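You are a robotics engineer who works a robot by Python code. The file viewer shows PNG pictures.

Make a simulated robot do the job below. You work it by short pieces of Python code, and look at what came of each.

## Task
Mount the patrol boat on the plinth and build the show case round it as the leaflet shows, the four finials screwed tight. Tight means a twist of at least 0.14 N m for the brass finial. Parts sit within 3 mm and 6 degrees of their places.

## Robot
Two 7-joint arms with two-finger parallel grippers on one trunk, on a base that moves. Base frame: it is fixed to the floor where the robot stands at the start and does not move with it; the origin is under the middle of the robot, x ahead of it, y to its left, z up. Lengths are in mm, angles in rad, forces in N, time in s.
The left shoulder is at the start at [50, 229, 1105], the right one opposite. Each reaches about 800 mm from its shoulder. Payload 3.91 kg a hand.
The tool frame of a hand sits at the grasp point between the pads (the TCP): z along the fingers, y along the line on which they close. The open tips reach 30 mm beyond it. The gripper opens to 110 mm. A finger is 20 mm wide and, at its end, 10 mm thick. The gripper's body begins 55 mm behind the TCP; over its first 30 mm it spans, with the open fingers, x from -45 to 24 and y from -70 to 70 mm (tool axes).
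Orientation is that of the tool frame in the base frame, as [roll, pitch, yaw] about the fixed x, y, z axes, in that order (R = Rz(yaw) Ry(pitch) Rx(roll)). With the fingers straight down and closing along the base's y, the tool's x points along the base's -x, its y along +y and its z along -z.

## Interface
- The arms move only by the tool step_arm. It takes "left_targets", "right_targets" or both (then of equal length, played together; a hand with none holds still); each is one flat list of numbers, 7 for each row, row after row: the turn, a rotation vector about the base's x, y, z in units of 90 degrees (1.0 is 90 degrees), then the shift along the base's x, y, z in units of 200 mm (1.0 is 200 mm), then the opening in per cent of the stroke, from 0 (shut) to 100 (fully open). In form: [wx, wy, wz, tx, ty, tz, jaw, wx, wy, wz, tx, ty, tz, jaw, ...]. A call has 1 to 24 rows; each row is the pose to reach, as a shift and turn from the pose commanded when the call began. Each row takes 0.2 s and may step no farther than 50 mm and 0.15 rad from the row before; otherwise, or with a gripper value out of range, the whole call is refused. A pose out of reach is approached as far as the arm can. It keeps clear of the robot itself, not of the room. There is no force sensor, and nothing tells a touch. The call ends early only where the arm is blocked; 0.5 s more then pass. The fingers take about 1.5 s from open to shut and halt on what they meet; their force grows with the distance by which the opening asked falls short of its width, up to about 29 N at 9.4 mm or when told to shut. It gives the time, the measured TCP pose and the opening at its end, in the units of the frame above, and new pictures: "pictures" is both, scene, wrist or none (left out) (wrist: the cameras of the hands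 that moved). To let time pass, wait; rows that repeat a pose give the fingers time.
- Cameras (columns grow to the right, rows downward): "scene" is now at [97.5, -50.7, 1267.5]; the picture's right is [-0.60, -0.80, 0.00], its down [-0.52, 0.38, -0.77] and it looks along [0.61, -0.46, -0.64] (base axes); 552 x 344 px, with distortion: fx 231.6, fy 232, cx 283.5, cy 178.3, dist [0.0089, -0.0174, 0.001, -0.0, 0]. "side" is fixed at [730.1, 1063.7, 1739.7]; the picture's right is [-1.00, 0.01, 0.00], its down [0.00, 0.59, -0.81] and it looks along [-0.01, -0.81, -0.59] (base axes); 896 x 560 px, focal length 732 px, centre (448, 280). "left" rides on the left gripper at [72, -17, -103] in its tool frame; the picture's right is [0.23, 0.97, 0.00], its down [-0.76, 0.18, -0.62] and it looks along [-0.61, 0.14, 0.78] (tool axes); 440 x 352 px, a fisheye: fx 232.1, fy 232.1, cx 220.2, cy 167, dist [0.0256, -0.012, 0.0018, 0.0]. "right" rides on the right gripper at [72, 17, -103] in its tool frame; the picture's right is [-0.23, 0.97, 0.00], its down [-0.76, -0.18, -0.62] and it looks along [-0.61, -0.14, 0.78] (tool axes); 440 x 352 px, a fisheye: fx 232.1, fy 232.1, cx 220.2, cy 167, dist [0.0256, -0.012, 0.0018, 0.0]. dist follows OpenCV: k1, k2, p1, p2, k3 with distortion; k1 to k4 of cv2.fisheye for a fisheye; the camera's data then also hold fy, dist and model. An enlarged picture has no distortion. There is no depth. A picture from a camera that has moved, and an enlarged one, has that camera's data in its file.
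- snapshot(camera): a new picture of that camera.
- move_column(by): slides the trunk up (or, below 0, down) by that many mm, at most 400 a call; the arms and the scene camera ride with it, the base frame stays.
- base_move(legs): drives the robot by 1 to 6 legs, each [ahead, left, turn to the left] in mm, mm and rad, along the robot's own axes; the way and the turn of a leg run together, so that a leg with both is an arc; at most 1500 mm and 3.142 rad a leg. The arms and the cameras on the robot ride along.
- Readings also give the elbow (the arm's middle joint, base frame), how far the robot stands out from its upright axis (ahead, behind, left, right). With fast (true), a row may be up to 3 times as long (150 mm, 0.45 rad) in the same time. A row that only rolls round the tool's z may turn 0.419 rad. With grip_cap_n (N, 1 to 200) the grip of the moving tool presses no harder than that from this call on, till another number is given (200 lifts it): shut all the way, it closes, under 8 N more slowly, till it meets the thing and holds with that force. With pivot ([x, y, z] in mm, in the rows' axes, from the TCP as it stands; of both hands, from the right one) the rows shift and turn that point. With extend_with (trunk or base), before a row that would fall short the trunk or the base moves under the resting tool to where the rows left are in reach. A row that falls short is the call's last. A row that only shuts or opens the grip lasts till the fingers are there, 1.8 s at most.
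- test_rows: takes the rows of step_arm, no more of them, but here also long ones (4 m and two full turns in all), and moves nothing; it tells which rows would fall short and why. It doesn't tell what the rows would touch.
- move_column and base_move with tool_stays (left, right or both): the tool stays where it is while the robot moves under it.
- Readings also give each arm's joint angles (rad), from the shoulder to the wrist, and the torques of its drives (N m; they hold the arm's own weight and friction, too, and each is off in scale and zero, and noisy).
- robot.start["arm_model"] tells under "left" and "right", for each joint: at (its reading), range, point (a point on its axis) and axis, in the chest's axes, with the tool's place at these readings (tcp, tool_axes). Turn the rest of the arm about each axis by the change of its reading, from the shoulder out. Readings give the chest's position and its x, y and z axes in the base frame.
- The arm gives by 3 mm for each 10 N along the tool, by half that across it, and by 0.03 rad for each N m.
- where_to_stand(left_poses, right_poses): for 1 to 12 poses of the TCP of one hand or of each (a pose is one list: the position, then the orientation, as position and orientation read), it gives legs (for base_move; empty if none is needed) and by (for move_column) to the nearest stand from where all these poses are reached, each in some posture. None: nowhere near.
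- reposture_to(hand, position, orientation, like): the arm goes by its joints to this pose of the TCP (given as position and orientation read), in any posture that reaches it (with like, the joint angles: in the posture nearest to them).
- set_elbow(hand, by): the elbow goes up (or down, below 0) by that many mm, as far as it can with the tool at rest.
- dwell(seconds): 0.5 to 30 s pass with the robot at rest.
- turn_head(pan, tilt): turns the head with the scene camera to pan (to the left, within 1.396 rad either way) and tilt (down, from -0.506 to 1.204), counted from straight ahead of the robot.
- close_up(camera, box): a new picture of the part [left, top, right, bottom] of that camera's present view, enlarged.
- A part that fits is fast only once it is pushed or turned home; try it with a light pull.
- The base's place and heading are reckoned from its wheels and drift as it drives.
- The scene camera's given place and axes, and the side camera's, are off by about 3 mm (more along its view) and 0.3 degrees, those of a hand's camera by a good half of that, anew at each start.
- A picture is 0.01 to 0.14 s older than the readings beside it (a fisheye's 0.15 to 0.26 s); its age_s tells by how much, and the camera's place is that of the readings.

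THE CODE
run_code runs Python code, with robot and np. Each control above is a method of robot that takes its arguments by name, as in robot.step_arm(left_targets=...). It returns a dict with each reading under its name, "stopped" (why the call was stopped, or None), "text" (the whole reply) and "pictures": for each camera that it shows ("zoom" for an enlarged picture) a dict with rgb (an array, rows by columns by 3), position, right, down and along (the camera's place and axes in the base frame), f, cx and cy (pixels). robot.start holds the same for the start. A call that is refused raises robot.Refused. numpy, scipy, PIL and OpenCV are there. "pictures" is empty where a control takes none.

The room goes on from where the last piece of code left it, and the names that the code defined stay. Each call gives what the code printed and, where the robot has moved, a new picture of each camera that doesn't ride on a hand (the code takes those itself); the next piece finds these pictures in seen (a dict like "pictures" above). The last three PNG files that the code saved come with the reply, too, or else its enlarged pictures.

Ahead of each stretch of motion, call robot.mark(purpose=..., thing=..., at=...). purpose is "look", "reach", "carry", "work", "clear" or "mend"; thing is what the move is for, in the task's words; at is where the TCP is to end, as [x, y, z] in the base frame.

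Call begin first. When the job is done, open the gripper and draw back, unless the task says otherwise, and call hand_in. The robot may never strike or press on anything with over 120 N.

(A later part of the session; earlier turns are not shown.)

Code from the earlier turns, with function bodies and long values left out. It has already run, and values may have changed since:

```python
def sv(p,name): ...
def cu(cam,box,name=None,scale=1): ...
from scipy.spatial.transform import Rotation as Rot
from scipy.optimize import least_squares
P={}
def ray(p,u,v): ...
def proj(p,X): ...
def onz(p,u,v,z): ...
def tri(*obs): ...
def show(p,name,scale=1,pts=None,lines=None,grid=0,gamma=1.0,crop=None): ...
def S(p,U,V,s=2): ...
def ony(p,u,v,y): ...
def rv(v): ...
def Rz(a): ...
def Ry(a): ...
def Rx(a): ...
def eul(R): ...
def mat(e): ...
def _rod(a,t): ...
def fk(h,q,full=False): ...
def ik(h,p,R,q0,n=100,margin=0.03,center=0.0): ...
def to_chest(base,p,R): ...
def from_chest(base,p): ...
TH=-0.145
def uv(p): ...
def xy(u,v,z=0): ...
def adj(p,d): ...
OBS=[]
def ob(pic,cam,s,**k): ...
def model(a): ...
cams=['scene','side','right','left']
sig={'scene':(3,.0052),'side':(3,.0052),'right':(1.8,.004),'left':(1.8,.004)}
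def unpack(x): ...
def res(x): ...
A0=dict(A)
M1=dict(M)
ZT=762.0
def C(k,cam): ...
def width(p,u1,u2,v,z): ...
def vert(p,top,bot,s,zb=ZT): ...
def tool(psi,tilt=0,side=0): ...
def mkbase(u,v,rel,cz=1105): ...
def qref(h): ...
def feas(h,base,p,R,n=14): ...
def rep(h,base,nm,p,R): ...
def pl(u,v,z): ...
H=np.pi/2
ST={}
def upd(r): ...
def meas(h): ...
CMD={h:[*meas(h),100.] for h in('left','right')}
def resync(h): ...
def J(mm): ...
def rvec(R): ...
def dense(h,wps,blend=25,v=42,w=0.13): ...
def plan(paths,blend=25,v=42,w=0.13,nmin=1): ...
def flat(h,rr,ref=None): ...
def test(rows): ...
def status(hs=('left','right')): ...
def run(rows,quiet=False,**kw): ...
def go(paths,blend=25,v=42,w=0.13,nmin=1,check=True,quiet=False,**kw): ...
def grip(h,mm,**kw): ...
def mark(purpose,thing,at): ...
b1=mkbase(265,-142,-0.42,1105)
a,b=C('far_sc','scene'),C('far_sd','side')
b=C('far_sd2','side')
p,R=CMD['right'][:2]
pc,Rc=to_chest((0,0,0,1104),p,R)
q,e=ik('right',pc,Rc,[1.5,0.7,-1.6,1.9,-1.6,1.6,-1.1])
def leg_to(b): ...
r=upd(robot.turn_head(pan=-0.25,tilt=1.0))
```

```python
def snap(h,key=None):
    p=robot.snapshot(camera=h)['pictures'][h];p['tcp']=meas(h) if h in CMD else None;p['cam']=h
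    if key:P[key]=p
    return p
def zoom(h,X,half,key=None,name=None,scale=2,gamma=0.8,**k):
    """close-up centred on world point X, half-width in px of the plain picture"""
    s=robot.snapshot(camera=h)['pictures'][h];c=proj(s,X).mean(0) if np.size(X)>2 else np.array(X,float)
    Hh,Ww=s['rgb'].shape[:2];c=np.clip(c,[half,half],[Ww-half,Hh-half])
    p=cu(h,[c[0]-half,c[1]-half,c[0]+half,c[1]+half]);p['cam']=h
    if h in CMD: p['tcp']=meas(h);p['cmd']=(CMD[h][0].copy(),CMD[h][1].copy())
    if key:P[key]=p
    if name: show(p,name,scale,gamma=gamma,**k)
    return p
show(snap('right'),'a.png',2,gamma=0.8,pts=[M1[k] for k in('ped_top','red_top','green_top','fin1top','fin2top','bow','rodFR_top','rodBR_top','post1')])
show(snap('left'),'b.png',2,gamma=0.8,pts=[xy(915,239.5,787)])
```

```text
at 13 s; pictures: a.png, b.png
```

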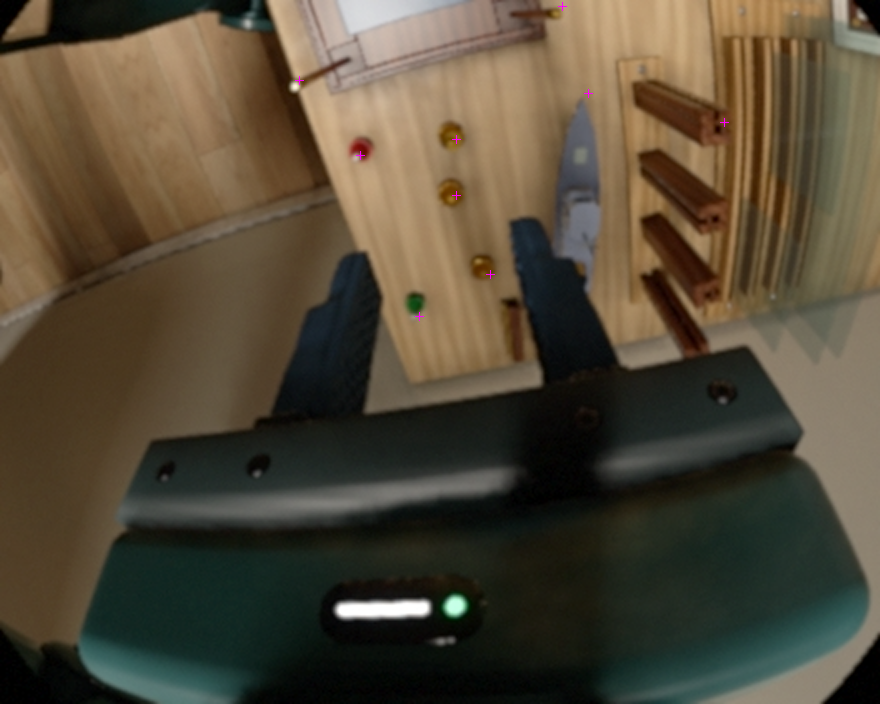

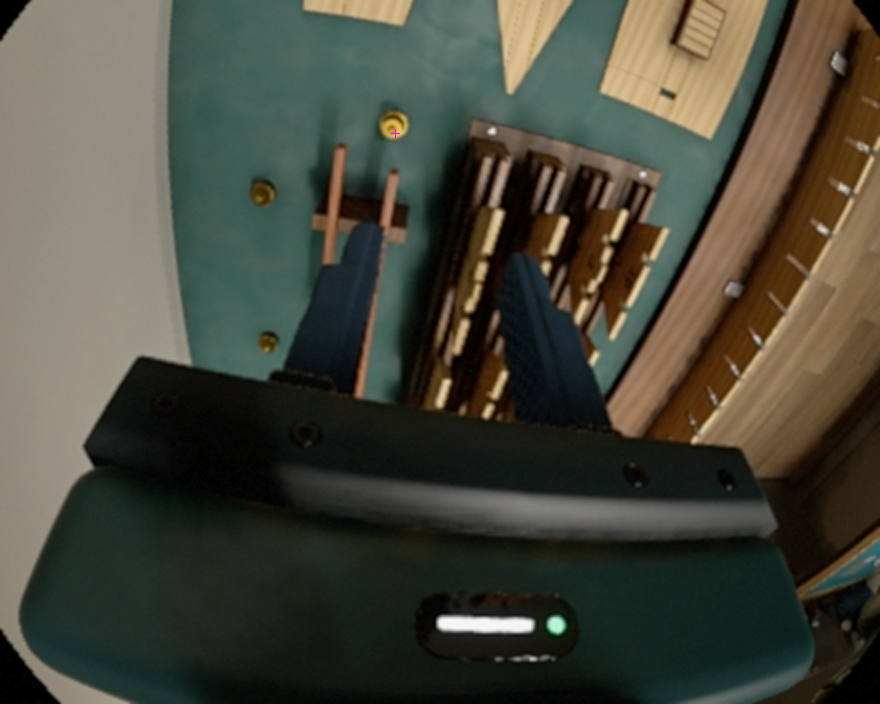

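```python
def tp(h,pts):
    p,R=meas(h);return p+np.atleast_2d(np.array(pts,float))@R.T
def tipl(h):
    w=ST[h+'_width']/2
    return [tp(h,[[10,s*w,0],[10,s*w,30],[-10,s*w,30],[-10,s*w,0]]) for s in(1,-1)]
zoom('right',[235,105],75,'r1a','a.png',3,lines=tipl('right'))
zoom('left',[205,105],75,'l1a','b.png',3,lines=tipl('left'))
zoom('right',[330,100],75,'r1b','c.png',3)
```

```text
at 13 s; pictures: a.png, b.png, c.png
```

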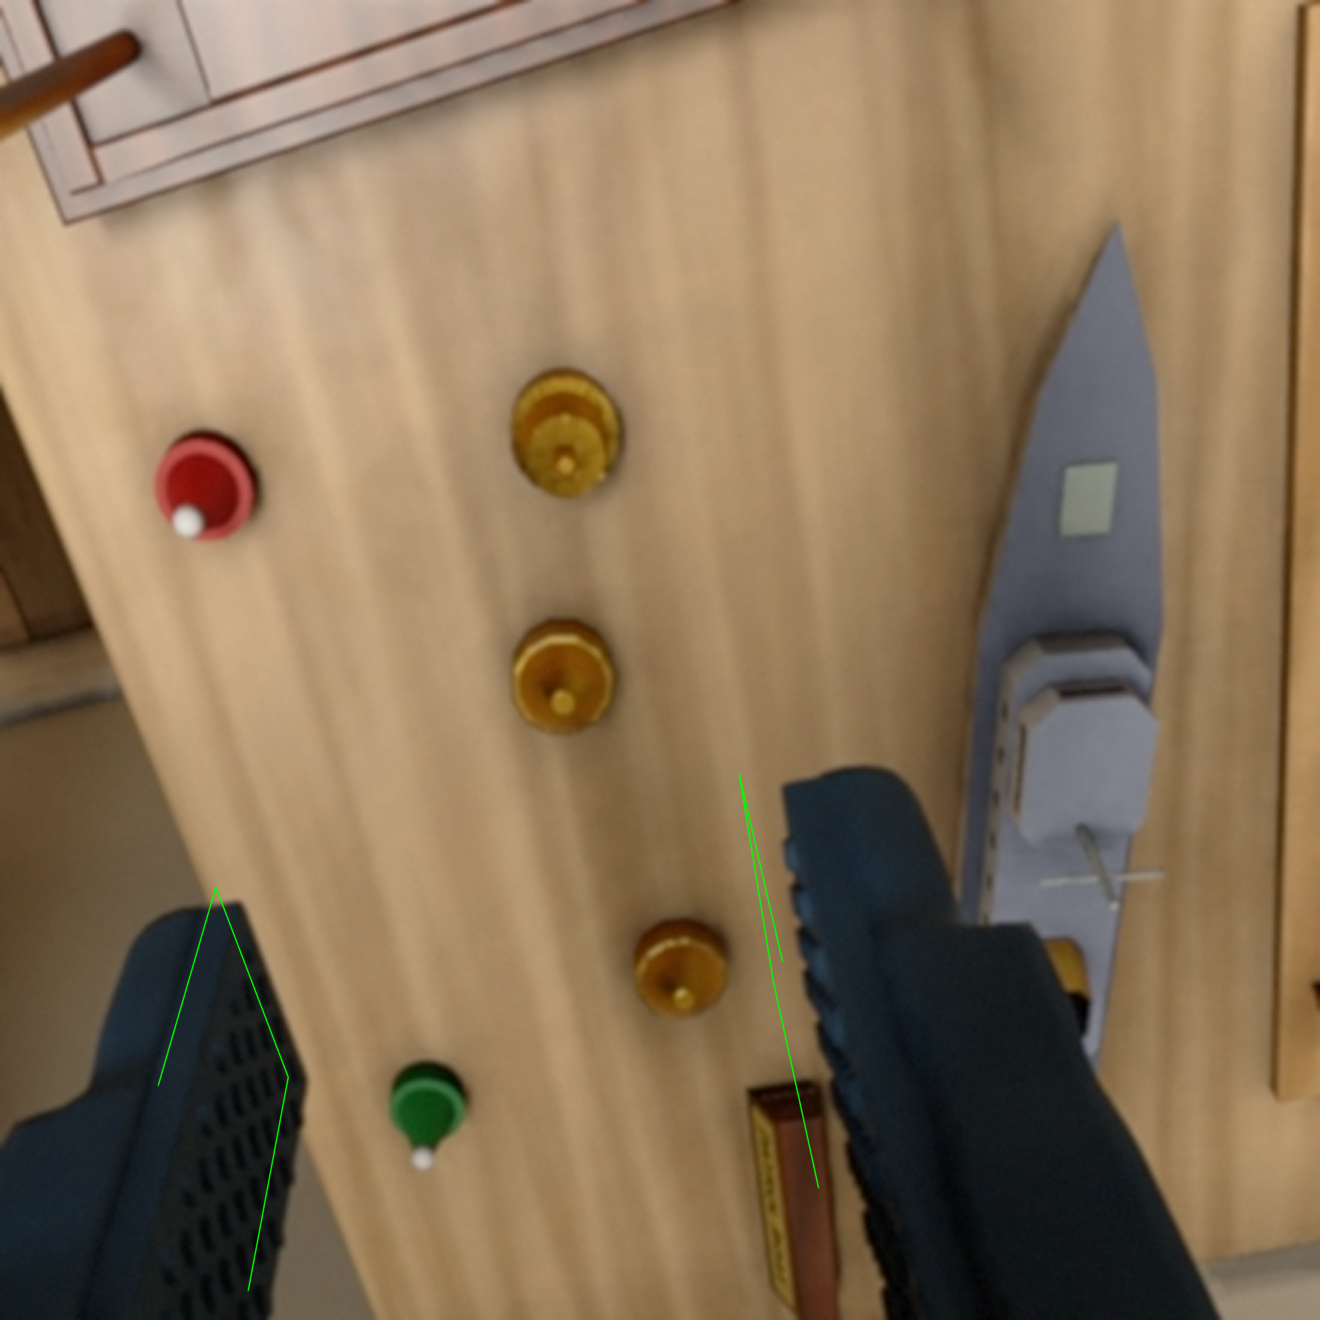

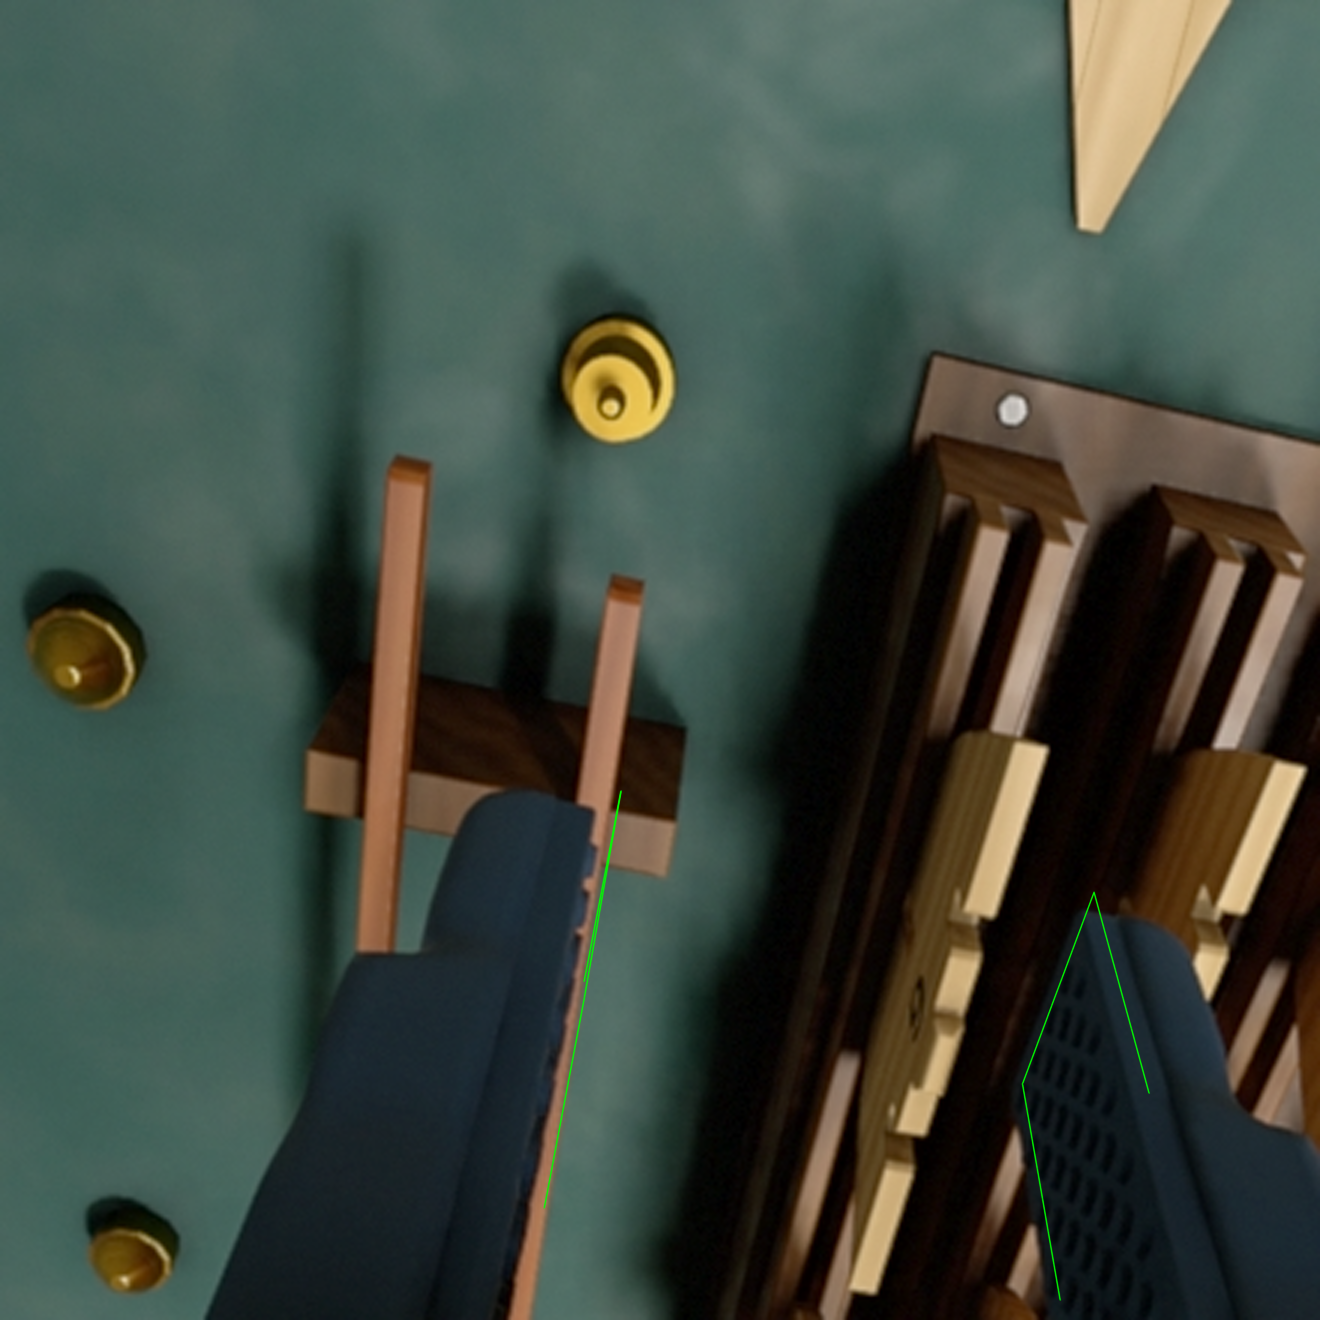

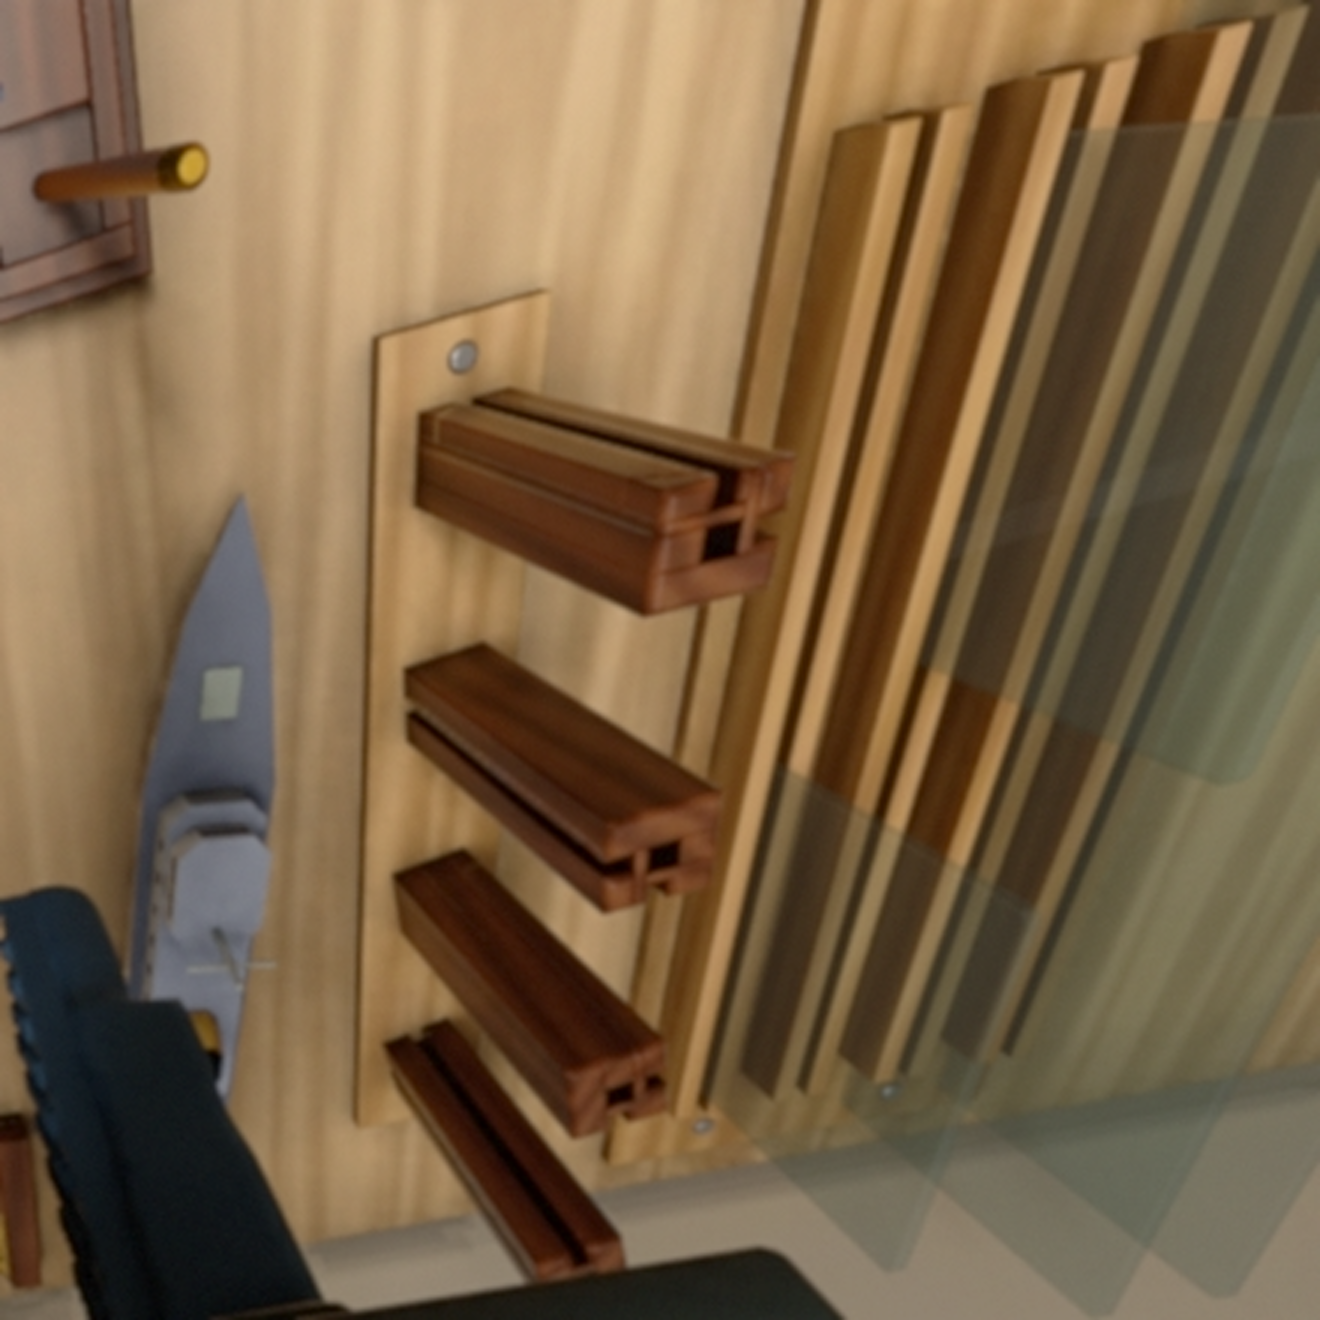

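```python
STAND=1
CAMT={'left':np.array([72,-17,-103.]),'right':np.array([72,17,-103.])}
for k in P:
    if 'stand' not in P[k]: P[k]['stand']=1 if k in('r1a','l1a','r1b') else 0
for k,h in(('r0a','right'),('r0b','right'),('l0a','left')): P[k]['tcp']=(np.array(robot.start[h+'_position']),mat(robot.start[h+'_orientation']));P[k]['cam']=h
for o in OBS: P[o[0]]['cam']=o[1]
_zoom=zoom
def zoom(*a,**k):
    p=_zoom(*a,**k);p['stand']=STAND;p['w']=ST.get(a[0]+'_width');return p
FOB=[]
def fob(pic,w,s,*L):
    for sx,sy,U,V in L: FOB.append((pic,w,sx,sy,(U+.5)/s-.5,(V+.5)/s-.5))
fob('r0b',110,3,(1,-1,750,525),(-1,-1,840,698));fob('r0a',110,3,(1,1,837,425),(-1,1,837,598))
fob('r1a',45,3,(1,-1,241,903),(-1,-1,307,1085),(1,1,784,787))
fob('l1a',40.4,3,(1,-1,595,809),(1,1,1085,911),(-1,1,1016,1100))
def o2(pic,s,**k): ob(pic,P[pic]['cam'],s,**k)
o2('r1a',3,ped_top=(565,463),red_top=(187,521),green_top=(422,1158),fin1top=(563,702),fin2top=(683,997),bow=(1118,220),mast=(1114,905),rodFR_bot=(126,46),cornerFR_top=(66,224))
o2('r1b',3,bow=(242,493),rodBR_top=(192,165),rodBR_bot=(45,187),cornerBR_top=(151,273),post1=(721,540),post2=(665,856),post3=(621,1093),mast=(240,979))
o2('l1a',3,ped2=(610,406),finA=(67,676),finB=(122,1280),bat1=(624,594),bat2=(408,476),b6r=(1032,743),b5r=(1290,763))
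for k,c in(('far_sc','scene'),('far_sd','side'),('far_sd2','side'),('pan_sc','scene'),('pan_sd','side')): P[k]['cam']=c
o2('far_sc',2.5,bat1=(917,347),bat2=(983,258),b6r=(807,314),b5r=(816,458),ped2=(1070,388))
o2('far_sd',1.5,bat1=(564,262),bat2=(405,206),b6r=(851,77),b5r=(1066,139))
o2('far_sd2',1.5,finA=(355,224),finB=(224,551))
def camR(p): return np.stack([p['right'],p['down'],p['along']],1)
SOL={'a':dict(A0),'M':dict(M1),'D':{c:np.zeros(6) for c in cams},'S':{0:np.zeros(3)},'N':{},'F':np.array([10.,0.5,30.])}
CEN=np.array([500,-400,0.])
def pkey(p): return (p['cam'],)+tuple(np.round(p['position'],1))
def cor(p,D,N=None,S=None):
    R=camR(p);o=np.array(p['position'])+R@D[:3];R=R@rv(D[3:])
    if N is not None:
        c=p['tcp'][0] if p.get('tcp') is not None else o
        Rn=rv(N[3:]);o=c+Rn@(o-c)+N[:3];R=Rn@R
    if S is not None: Rs=Rz(S[2]);o=Rs@(o-CEN)+CEN+[S[0],S[1],0];R=Rs@R
    q=dict(p);q['position']=o;q['right'],q['down'],q['along']=R.T;return q
FIXED={}
def BA(verbose=True):
    a0=SOL['a'];nm=list(a0);Mm=model(a0)
    vs={}
    for o in OBS: vs.setdefault(o[2],set()).add(pkey(P[o[0]]))
    free=[n for n in vs if n not in Mm and len(vs[n])>1]
    for n in free:
        if n not in SOL['M']: SOL['M'][n]=tri(*[(W(P[o[0]]),o[3],o[4]) for o in OBS if o[2]==n])[0]
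    pics={}
    for o in OBS:
        if o[2] in Mm or o[2] in free: pics.setdefault(o[0],[]).append(o)
    keys=sorted({pkey(P[k]) for k in pics if P[k]['cam']!='side'});stands=sorted({P[k]['stand'] for k in pics if P[k]['cam']!='side'}-{0})
    x0=np.r_[[a0[n] for n in nm],np.concatenate([SOL['M'][n] for n in free]),np.concatenate([SOL['D'][c] for c in cams]),np.concatenate([SOL['N'].get(k,np.zeros(6)) for k in keys]),np.concatenate([SOL['S'].get(s,np.zeros(3)) for s in stands]),SOL['F']]
    def un(x):
        a=dict(zip(nm,x));M=model(a);k=len(nm)
        for n in free: M[n]=x[k:k+3];k+=3
        D={};N={};S={0:np.zeros(3)}
        for c in cams: D[c]=x[k:k+6];k+=6
        for c in keys: N[c]=x[k:k+6];k+=6
        for c in stands: S[c]=x[k:k+3];k+=3
        return dict(a=a,M=M,D=D,N=N,S=S,F=x[k:k+3])
    UV={k:np.array([o[3:5] for o in L]) for k,L in pics.items()};PK={k:pkey(P[k]) for k in pics}
    def res(x,lab=None):
        s=un(x);r=[]
        for k,L in pics.items():
            p=P[k];side=p['cam']=='side'
            q=cor(p,s['D'][p['cam']],s['N'].get(PK[k]),None if side else s['S'][p['stand']])
            X=np.array([s['M'][o[2]] for o in L]);dist=np.linalg.norm(X-q['position'],axis=1)
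            sg=np.hypot(0.9 if side else 0.6,0.15*p['f']/dist)
            e=(proj(q,X)-UV[k])/sg[:,None];r.append(e.ravel())
            if lab is not None: lab+=[(k,o[2],ee) for o,ee in zip(L,e)]
        for k,w,sx,sy,u,v in FOB:
            p=P[k];q=cor(p,s['D'][p['cam']]);F=s['F']
            e=(proj(q,p['tcp'][0]+p['tcp'][1]@np.array([sx*F[0],sy*(w/2+F[1]),F[2]]))[0]-[u,v])/(0.25*p['f']/150);r.append(e)
            if lab is not None: lab.append((k,('finger',sx,sy),e))
        for c in cams: r.append(s['D'][c]/np.repeat(sig[c],3))
        for c in keys: r.append(s['N'][c]/np.repeat([0.7,0.0018],3))
        for c in stands: r.append(s['S'][c]/[20,20,0.05])
        r.append((s['F']-[10,0.3,30])/[0.5,0.6,0.5])
        r.append(np.array([(s['a'][n]-v_)/0.05 for n,v_ in FIXED.items()]))
        return np.concatenate(r)
    so=least_squares(res,x0,loss='soft_l1',x_scale='jac',max_nfev=25);s=un(so.x)
    for k in s:
        if isinstance(s[k],dict): SOL[k].update(s[k])
        else: SOL[k]=s[k]
    lab=[];r=res(so.x,lab)
    if verbose:
        print('rms',np.sqrt(np.mean(r**2)).round(2),'bad',[(a,b,c.round(1)) for a,b,c in lab if np.hypot(*c)>2.5])
        print({k:round(float(v),4 if 'yaw' in k else 1) for k,v in s['a'].items()})
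        for c in cams: print(c,s['D'][c][:3],np.degrees(s['D'][c][3:]))
        print('F',s['F'],'S',{k:(v[:2],round(v[2],4)) for k,v in s['S'].items()})
def W(p):
    "camera in the map frame"
    return cor(p,SOL['D'][p['cam']],SOL['N'].get(pkey(p)),None if p['cam']=='side' else SOL['S'].get(p['stand'],np.zeros(3)))
def O(p): return cor(p,SOL['D'][p['cam']])
def toO(X):
    s=SOL['S'].get(STAND,np.zeros(3));return (np.array(X,float)-CEN-[s[0],s[1],0])@Rz(s[2])+CEN
def yawO(y): return y-SOL['S'].get(STAND,np.zeros(3))[2]
def pl(u,v,z):
    a=SOL['a'];return toO(np.array([a['px'],a['py'],a['pz']])+Rz(a['pyaw'])@np.array([u,v,z],float))
import time;t0=time.time();BA();print(time.time()-t0)
for n in('ped_top','ped2','red_top','green_top','fin1top','fin2top','bat1','bat2','b6r','post1'): print(n,toO(SOL['M'][n]),uv(toO(SOL['M'][n])))
```

```text
rms 0.96 bad [('sd1', 'rodFR_bot', array([-2.8, -1.8])), ('r0a', 'lidFR', array([0.6, 4.3])), ('r1b', 'mast', array([0. , 3.4])), ('r0b', ('finger', 1, -1), array([ 1. , -2.5])), ('r1a', ('finger', 1, -1), array([-5.9,  0.4])), ('r1a', ('finger', -1, -1), array([-5.1,  0.2])), ('r1a', ('finger', 1, 1), array([-9.3,  1.4]))]
{'px': 507.5, 'py': -387.2, 'pz': 782.8, 'pyaw': -0.1084, 'ra': 56.1, 'rb': 146.2, 'rh': 120.4, 'rd': 4.1, 'ba': 49.7, 'bb': 131.0, 'pgu': 11.8, 'pgv': 48.1, 'pgh': 4.9, 'bu': -26.0, 'bv': 104.0, 'ca': 75.5, 'cb': 165.9, 'ct': -4.4, 'cbz': -21.5, 'lx': 715.6, 'ly': -354.9, 'lz': 782.8, 'lyaw': -0.1375, 'la': 71.8, 'lb': 161.5, 'lt': 7.9}
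scene [-1.2   1.73 -2.52] [-0.11 -0.26  0.2 ]
side [-1.3   4.44 -0.21] [ 0.14 -0.23 -0.04]
right [-1.41 -0.69 -1.31] [ 0.05  0.17 -0.05]
left [ 1.13 -0.75  0.31] [0.25 0.04 0.05]
F [ 9.67  0.61 29.93] S {0: (array([0., 0.]), np.float64(0.0)), 1: (array([1.79, 0.88]), np.float64(0.0062))}
10.471002101898193
ped_top [ 474.9  -608.33  786.39] [ 557.82 -533.32  786.39]
ped2 [941.2  101.68 784.88] [916.63 236.61 784.88]
red_top [ 409.27 -592.28  785.91] [ 490.56 -526.93  785.91]
green_top [ 390.2  -736.04  786.07] [ 492.46 -671.94  786.07]
fin1top [ 458.32 -650.85  778.59] [ 547.55 -577.8   778.59]
fin2top [ 458.23 -723.43  778.22] [ 557.95 -649.63  778.22]
bat1 [936.43 124.49 813.22] [908.62 258.49 813.22]
bat2 [972.16 107.38 813.45] [946.44 246.72 813.45]
b6r [871.72 124.97 865.64] [844.52 249.62 865.64]
post1 [ 622.9  -621.83  873.48] [ 706.21 -525.3   873.48]
at 13 s; pictures: none, as the robot has not moved
```

```python
np.set_printoptions(precision=3)
for k in('r0a','r0b','r1a','r1b','l0a','l1a'):
    p=P[k];t,R=p['tcp'];print(k,R.T@(p['position']-t),(R.T@camR(p)).T.ravel())
print(robot.snapshot(camera='right'))
np.set_printoptions(precision=2)
```

```text
r0a [  72.01    16.619 -103.59 ] [-0.227  0.974  0.001 -0.762 -0.177 -0.623 -0.607 -0.142  0.782]
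r0b [  72.01    16.619 -103.59 ] [-0.227  0.974  0.001 -0.762 -0.177 -0.623 -0.607 -0.142  0.782]
r1a [  72.445   18.838 -103.144] [-0.227  0.974  0.001 -0.761 -0.177 -0.624 -0.608 -0.142  0.781]
r1b [  72.445   18.838 -103.144] [-0.227  0.974  0.001 -0.761 -0.177 -0.624 -0.608 -0.142  0.781]
l0a [  70.184  -15.61  -103.3  ] [ 0.226  0.974 -0.003 -0.763  0.175 -0.622 -0.605  0.143  0.783]
l1a [  72.292  -19.286 -101.726] [ 0.226  0.974  0.    -0.762  0.177 -0.623 -0.607  0.141  0.782]
{'stopped': None, 'text': 'taken', 'taken': '', 'pictures': {'right': {'position': array([ 500.3, -528.5, 1103.4]), 'right': array([ 0.925, -0.38 , -0.   ]), 'down': array([-0.297, -0.724,  0.623]), 'along': array([-0.237, -0.576, -0.782]), 'f': 232.1, 'cx': 220.2, 'cy': 167.0, 'fy': 232.1, 'dist': array([ 0.026, -0.012,  0.002,  0.   ]), 'model': 'fisheye', 'age_s': 0.166, 'rgb': array([[[1, 0, 1],
        [0, 0, 1],
        [0, 0, 1],
        ...,
        [0, 0, 0],
        [0, 0, 0],
        [0, 0, 0]],

       [[1, 0, 0],
        [0, 0, 0],
        [1, 1, 1],
        ...,
        [0, 0, 0],
        [0, 0, 0],
        [0, 1, 0]],

       [[0, 0, 0],
        [1, 1, 1],
        [0, 0, 0],
        ...,
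        [1, 0, 0],
        [0, 0, 0],
        [0, 0, 0]],

       ...,

       [[1, 2, 2],
        [0, 0, 0],
        [0, 0, 0],
        ...,
        [0, 0, 0],
        [0, 0, 0],
        [0, 1, 0]],

       [[0, 0, 0],
        [0, 0, 0],
        [0, 0, 0],
        ...,
        [0, 0, 0],
        [1, 1, 0],
        [0, 1, 0]],

       [[0, 0, 0],
        [0, 0, 0],
        [0, 0, 1],
        ...,
        [0, 1, 0],
        [0, 1, 0],
        [2, 1, 1]]], shape=(352, 440, 3), dtype=uint8)}}}
at 13 s; pictures: none, as the robot has not moved
```

```python
def nomR(sg):
    r=np.array([-0.2268*sg,0.9739,0]);r/=np.linalg.norm(r);a=np.array([-0.6072,-0.1414*sg,0.7818]);a-=r*(a@r);a/=np.linalg.norm(a);return np.stack([r,np.cross(a,r),a],1)
CAMR={'right':nomR(1),'left':nomR(-1)}
def setcam(p,t,R):
    h=p['cam'];q=dict(p);q['position']=t+R@CAMT[h];q['right'],q['down'],q['along']=(R@CAMR[h]).T;q['tcp']=(t,R);return q
def fuse(p):
    if p.get('fused') or p['cam'] not in CAMT: return p
    h=p['cam'];R1=Rot.from_matrix(camR(p)@CAMR[h].T).as_matrix();t2,R2=p['tcp']
    R=rv(rvec(R2@R1.T)*0.5)@R1;t1=p['position']-R@CAMT[h]
    p['raw']=(t1,t2);p.update(setcam(p,(t1+t2)/2,R));p['fused']=True;return p
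def T(p):
    "camera in the tool frame"
    return cor(setcam(p,np.zeros(3),np.eye(3)),SOL['D'][p['cam']])
for k in P:
    if 'cam' in P[k]: fuse(P[k])
def zoom(h,X,half,key=None,name=None,scale=3,gamma=0.8,pts=None,lines=None):
    p=_zoom(h,X,half,key);p['stand']=STAND;p['w']=ST.get(h+'_width');fuse(p)
    if name: show(O(p),name,scale if h in CAMT else scale/2,gamma=gamma,pts=pts,lines=lines)
    return p
BA()
for n in('ped_top','ped2','red_top','green_top','fin1top','fin2top','bat1','bat2','b6r','post1'): print(n,toO(SOL['M'][n]),uv(toO(SOL['M'][n])))
for k,v in SOL['N'].items(): print(k,v[:3],np.degrees(v[3:]))
```

```text
rms 0.73 bad [('sd1', 'rodFR_bot', array([-2.8, -1.7])), ('r0a', 'rodFL_bot', array([-1.7, -1.8])), ('r0a', 'lidFR', array([0.7, 4.4])), ('r1b', 'mast', array([0. , 3.4]))]
{'px': 506.2, 'py': -388.2, 'pz': 783.5, 'pyaw': -0.1089, 'ra': 56.1, 'rb': 146.0, 'rh': 120.3, 'rd': 4.1, 'ba': 49.7, 'bb': 130.8, 'pgu': 11.8, 'pgv': 48.1, 'pgh': 4.8, 'bu': -25.9, 'bv': 103.9, 'ca': 75.4, 'cb': 165.6, 'ct': -4.4, 'cbz': -21.4, 'lx': 714.3, 'ly': -356.0, 'lz': 783.4, 'lyaw': -0.138, 'la': 71.7, 'lb': 161.3, 'lt': 7.9}
scene [ 0.08  1.53 -2.39] [-0.1  -0.24  0.22]
side [-0.77  2.5   1.14] [ 0.11 -0.2  -0.03]
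right [-1.28 -0.69 -2.1 ] [ 0.07  0.06 -0.04]
left [-1.17 -1.87 -0.51] [0.26 0.07 0.1 ]
F [ 9.56  0.92 29.96] S {0: (array([0., 0.]), np.float64(0.0)), 1: (array([ 0.76, -0.52]), np.float64(0.0076))}
ped_top [ 474.29 -607.54  787.04] [ 557.1  -532.63  787.04]
ped2 [941.87 100.74 785.44] [917.42 235.78 785.44]
red_top [ 408.75 -591.38  786.59] [ 489.91 -526.12  786.59]
green_top [ 389.4  -735.08  786.63] [ 491.53 -671.1   786.63]
fin1top [ 457.65 -649.99  779.25] [ 546.76 -577.04  779.25]
fin2top [ 457.44 -722.47  778.89] [ 557.04 -648.79  778.89]
bat1 [937.1  123.54 813.78] [909.42 257.65 813.78]
bat2 [972.78 106.39 814.02] [947.2  245.84 814.02]
b6r [872.43 124.12 866.16] [845.34 248.88 866.16]
post1 [ 622.18 -621.34  874.03] [ 705.43 -524.92  874.03]
('left', np.float64(345.1), np.float64(-32.3), np.float64(1123.7)) [-0.18 -1.75  0.07] [-0.02  0.04  0.  ]
('left', np.float64(914.7), np.float64(23.4), np.float64(1113.9)) [0.21 0.06 0.04] [ 0.01  0.01 -0.01]
('right', np.float64(235.1), np.float64(-440.9), np.float64(1185.7)) [ 0.18  0.54 -0.05] [-0.03  0.01 -0.01]
('right', np.float64(500.3), np.float64(-528.5), np.float64(1103.4)) [-0.21 -0.06  0.04] [-0.01 -0.    0.06]
('scene', np.float64(97.4), np.float64(-50.7), np.float64(1266.5)) [ 0.06 -0.1  -0.  ] [-0.    0.03  0.02]
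('scene', np.float64(97.5), np.float64(-50.7), np.float64(1267.5)) [-0.17  0.17  0.01] [ 0.04 -0.04 -0.02]
('left', np.float64(344.3), np.float64(-33.1), np.float64(1123.6)) [ 0.24 -0.08  0.1 ] [0.01 0.03 0.02]
('left', np.float64(913.6), np.float64(23.7), np.float64(1114.6)) [-0.01  0.    0.11] [ 0.01  0.02 -0.03]
('right', np.float64(235.1), np.float64(-440.7), np.float64(1185.4)) [-0.17 -0.   -0.13] [-0.04  0.03  0.01]
('right', np.float64(499.4), np.float64(-528.6), np.float64(1103.3)) [ 0.01 -0.    0.03] [-0.03 -0.03  0.03]
at 13 s; pictures: none, as the robot has not moved
```

```python
def attip(X,R,back=0): return np.array(X,float)-(30+back)*R[:,2]
RLp=tool(TH-H+0.06,np.radians(14));RRp=tool(TH+H+0.03)
gL=toO(SOL['M']['ped2']);gL[2]=ZT+3.5;gR=toO(SOL['M']['ped_top']);gR[2]=ZT+2
mark('reach','pedestals',attip(gL,RLp))
go({'left':[(attip(gL,RLp,120),RLp,J(33)),(attip(gL,RLp,38),RLp,J(33))],'right':[(attip(gR,RRp,120),RRp,J(33)),(attip(gR,RRp,38),RRp,J(33))]},blend=40,v=35)
def circ(c,r,z=None,n=24,R=np.eye(3)):
    c=np.array(c,float).copy()
    if z is not None:c[2]=z
    return [c+R@np.array([r*np.cos(a),r*np.sin(a),0]) for a in np.linspace(0,2*np.pi,n+1)]
def pedl(c,z0): return [circ(c,10,z0),circ(c,10,z0+8),circ(c,6.8,z0+20),circ(c,2,z0+25)]
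zoom('left',gL+[0,0,12],45,'l2','a.png',lines=pedl(gL,ZT));zoom('right',gR+[0,0,12],45,'r2','b.png',lines=pedl(gR,ZT));
```

```text
left p [941.9  83.8 830.5] err [ 1.43 -0.55 -0.98] rot [-0.07  0.04 -0.18] w 33.8 q [ 1.44  1.2  -1.7   1.1  -1.73  1.42 -1.15] elbow uv [ 642.  245. 1089.] tq [10.09  1.85  5.33  0.21 -0.14  0.06 -0.01]
right p [ 475.9 -608.2  833.8] err [ 1.61 -0.66  1.8 ] rot [-0.12 -0.08 -0.05] w 34.1 q [ 1.34  0.92 -1.55  1.88 -1.76  1.46 -1.07] elbow uv [ 292. -665. 1060.] tq [11.84  0.96  6.05  1.55  0.04 -0.13  0.12]
t 15.1 base [237.2, -178.7, -0.581] chest [239.5, -175.6, 1105.3]
at 15 s; pictures: scene, side, a.png, b.png
```

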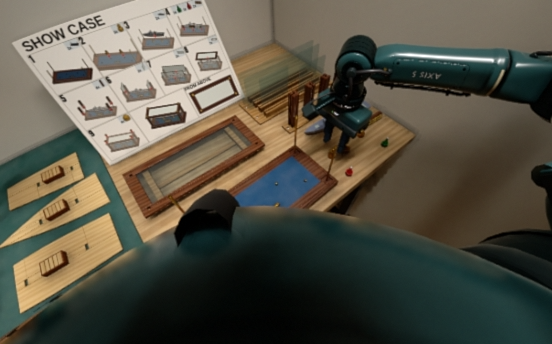

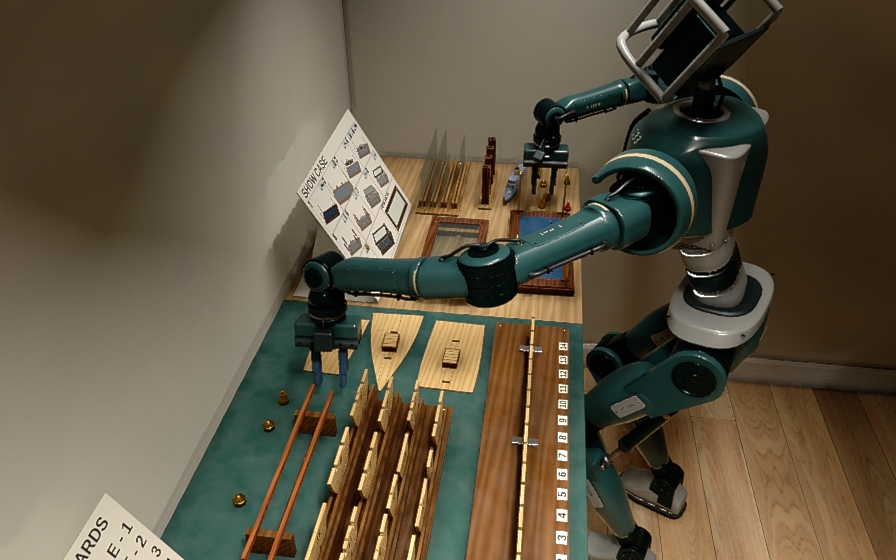

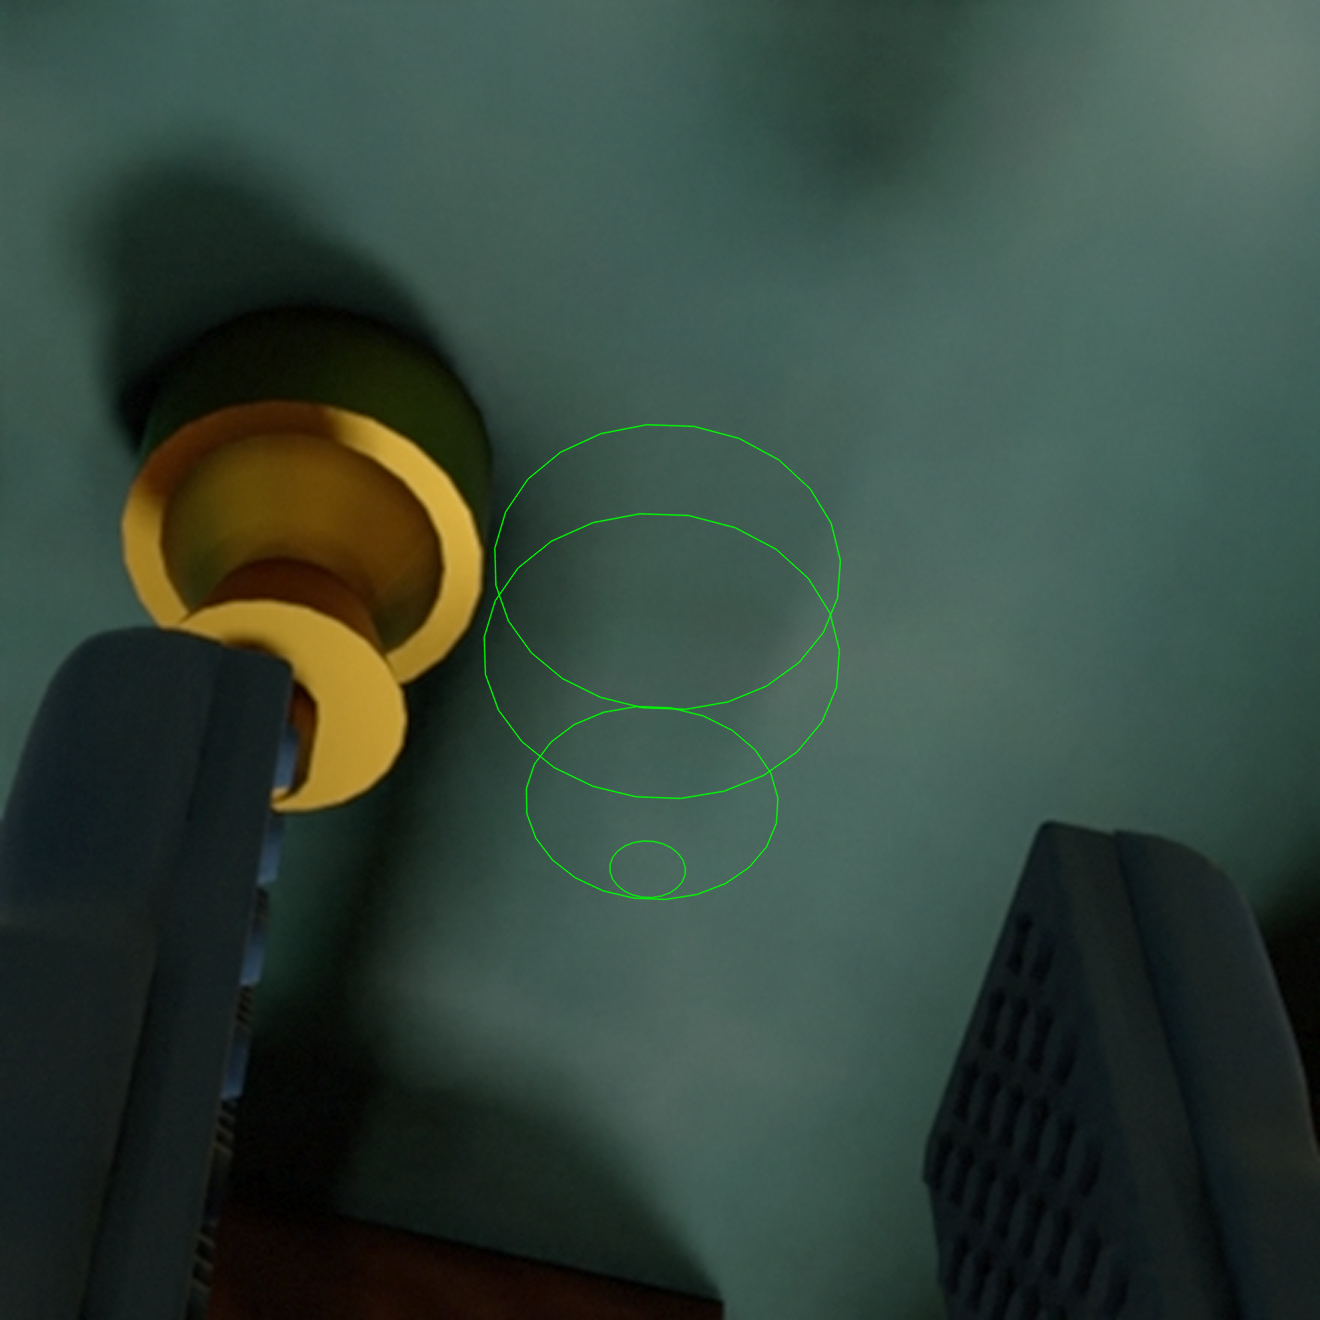

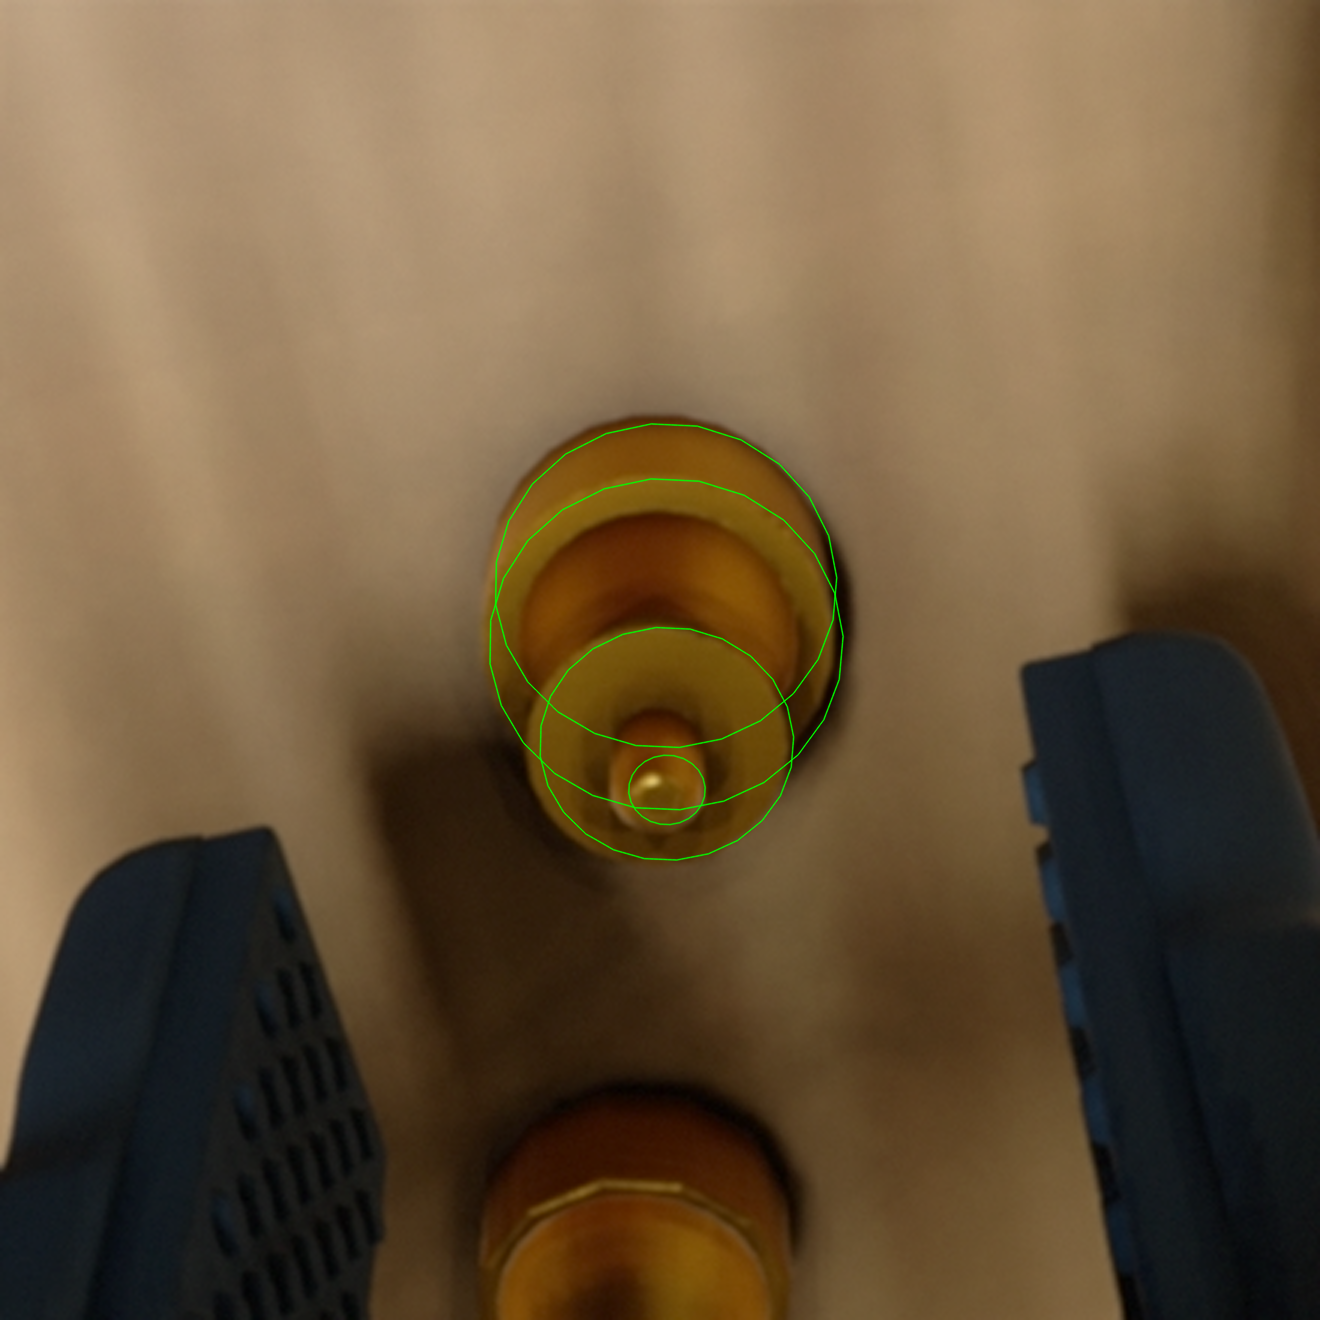

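```python
s=snap('left');s['stand']=STAND;fuse(s);show(s,'a.png',2,gamma=0.8)
P['far_sd3']=cu('side',[240,350,390,445]);P['far_sd3'].update(cam='side',stand=1);show(P['far_sd3'],'b.png',1.5,gamma=0.7)
r=robot.snapshot(camera='side');print(r['text'])
```

```text
taken
at 15 s; pictures: a.png, b.png
```

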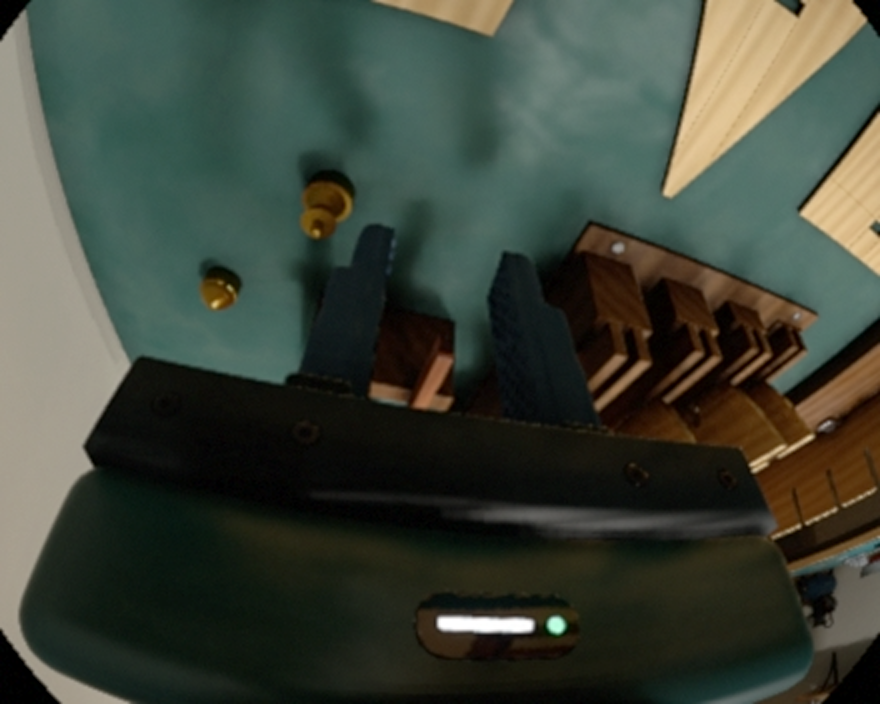

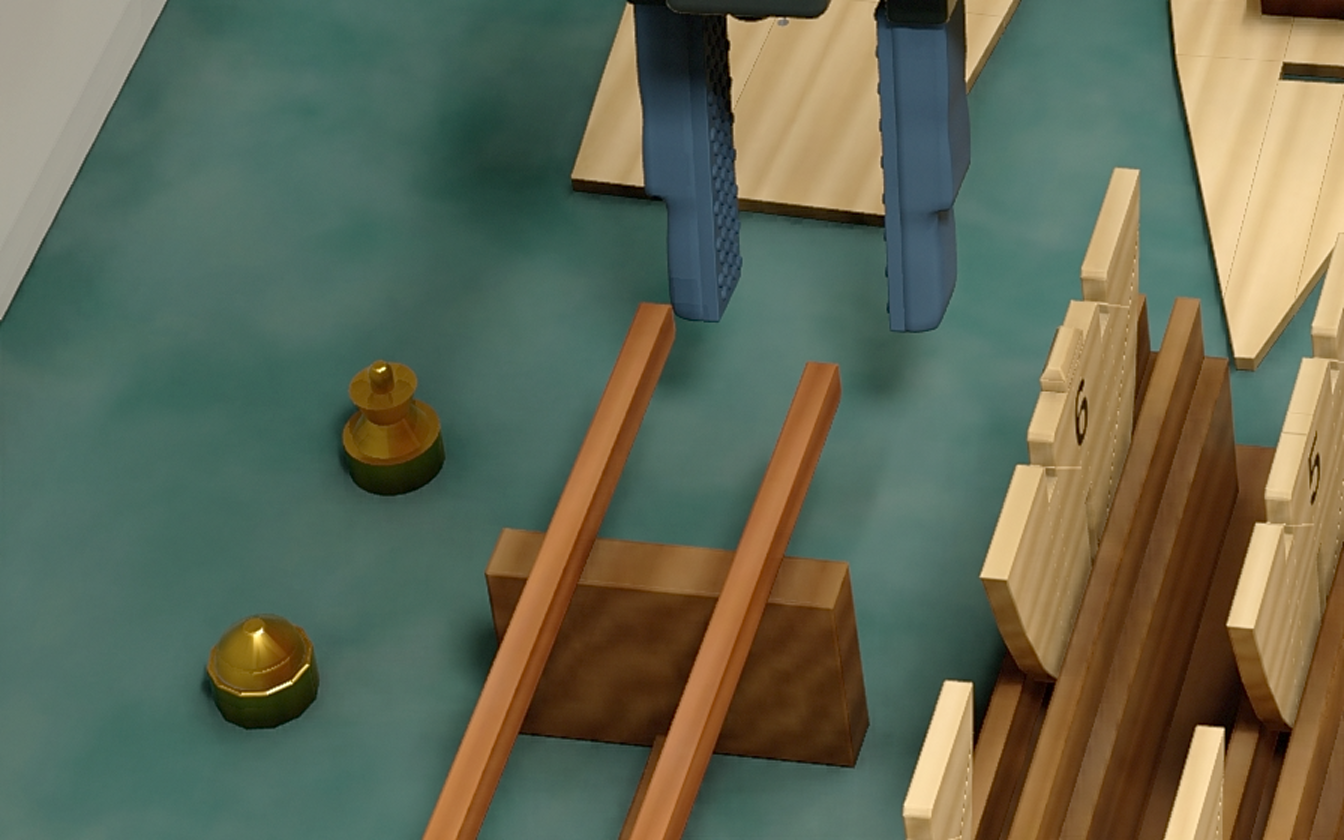

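```python
print('left earlier',uv(onz(O(s),*S(s,317,230,2)[1:],786)),s['age_s'])
print('side',uv(toO(onz(*S(W(P['far_sd3']),381,364,1.5),786.5))))
time.sleep(1.0)
s=snap('left');s['stand']=STAND;fuse(s);show(s,'a.png',2,gamma=0.8)
P['far_sd4']=cu('side',[240,350,390,445]);P['far_sd4'].update(cam='side',stand=1);show(P['far_sd4'],'b.png',1.0,gamma=0.7)
```

```text
left earlier [965.71 237.85 786.  ] 0.224
side [1009.84  243.08  786.5 ]
at 15 s; pictures: a.png, b.png
```

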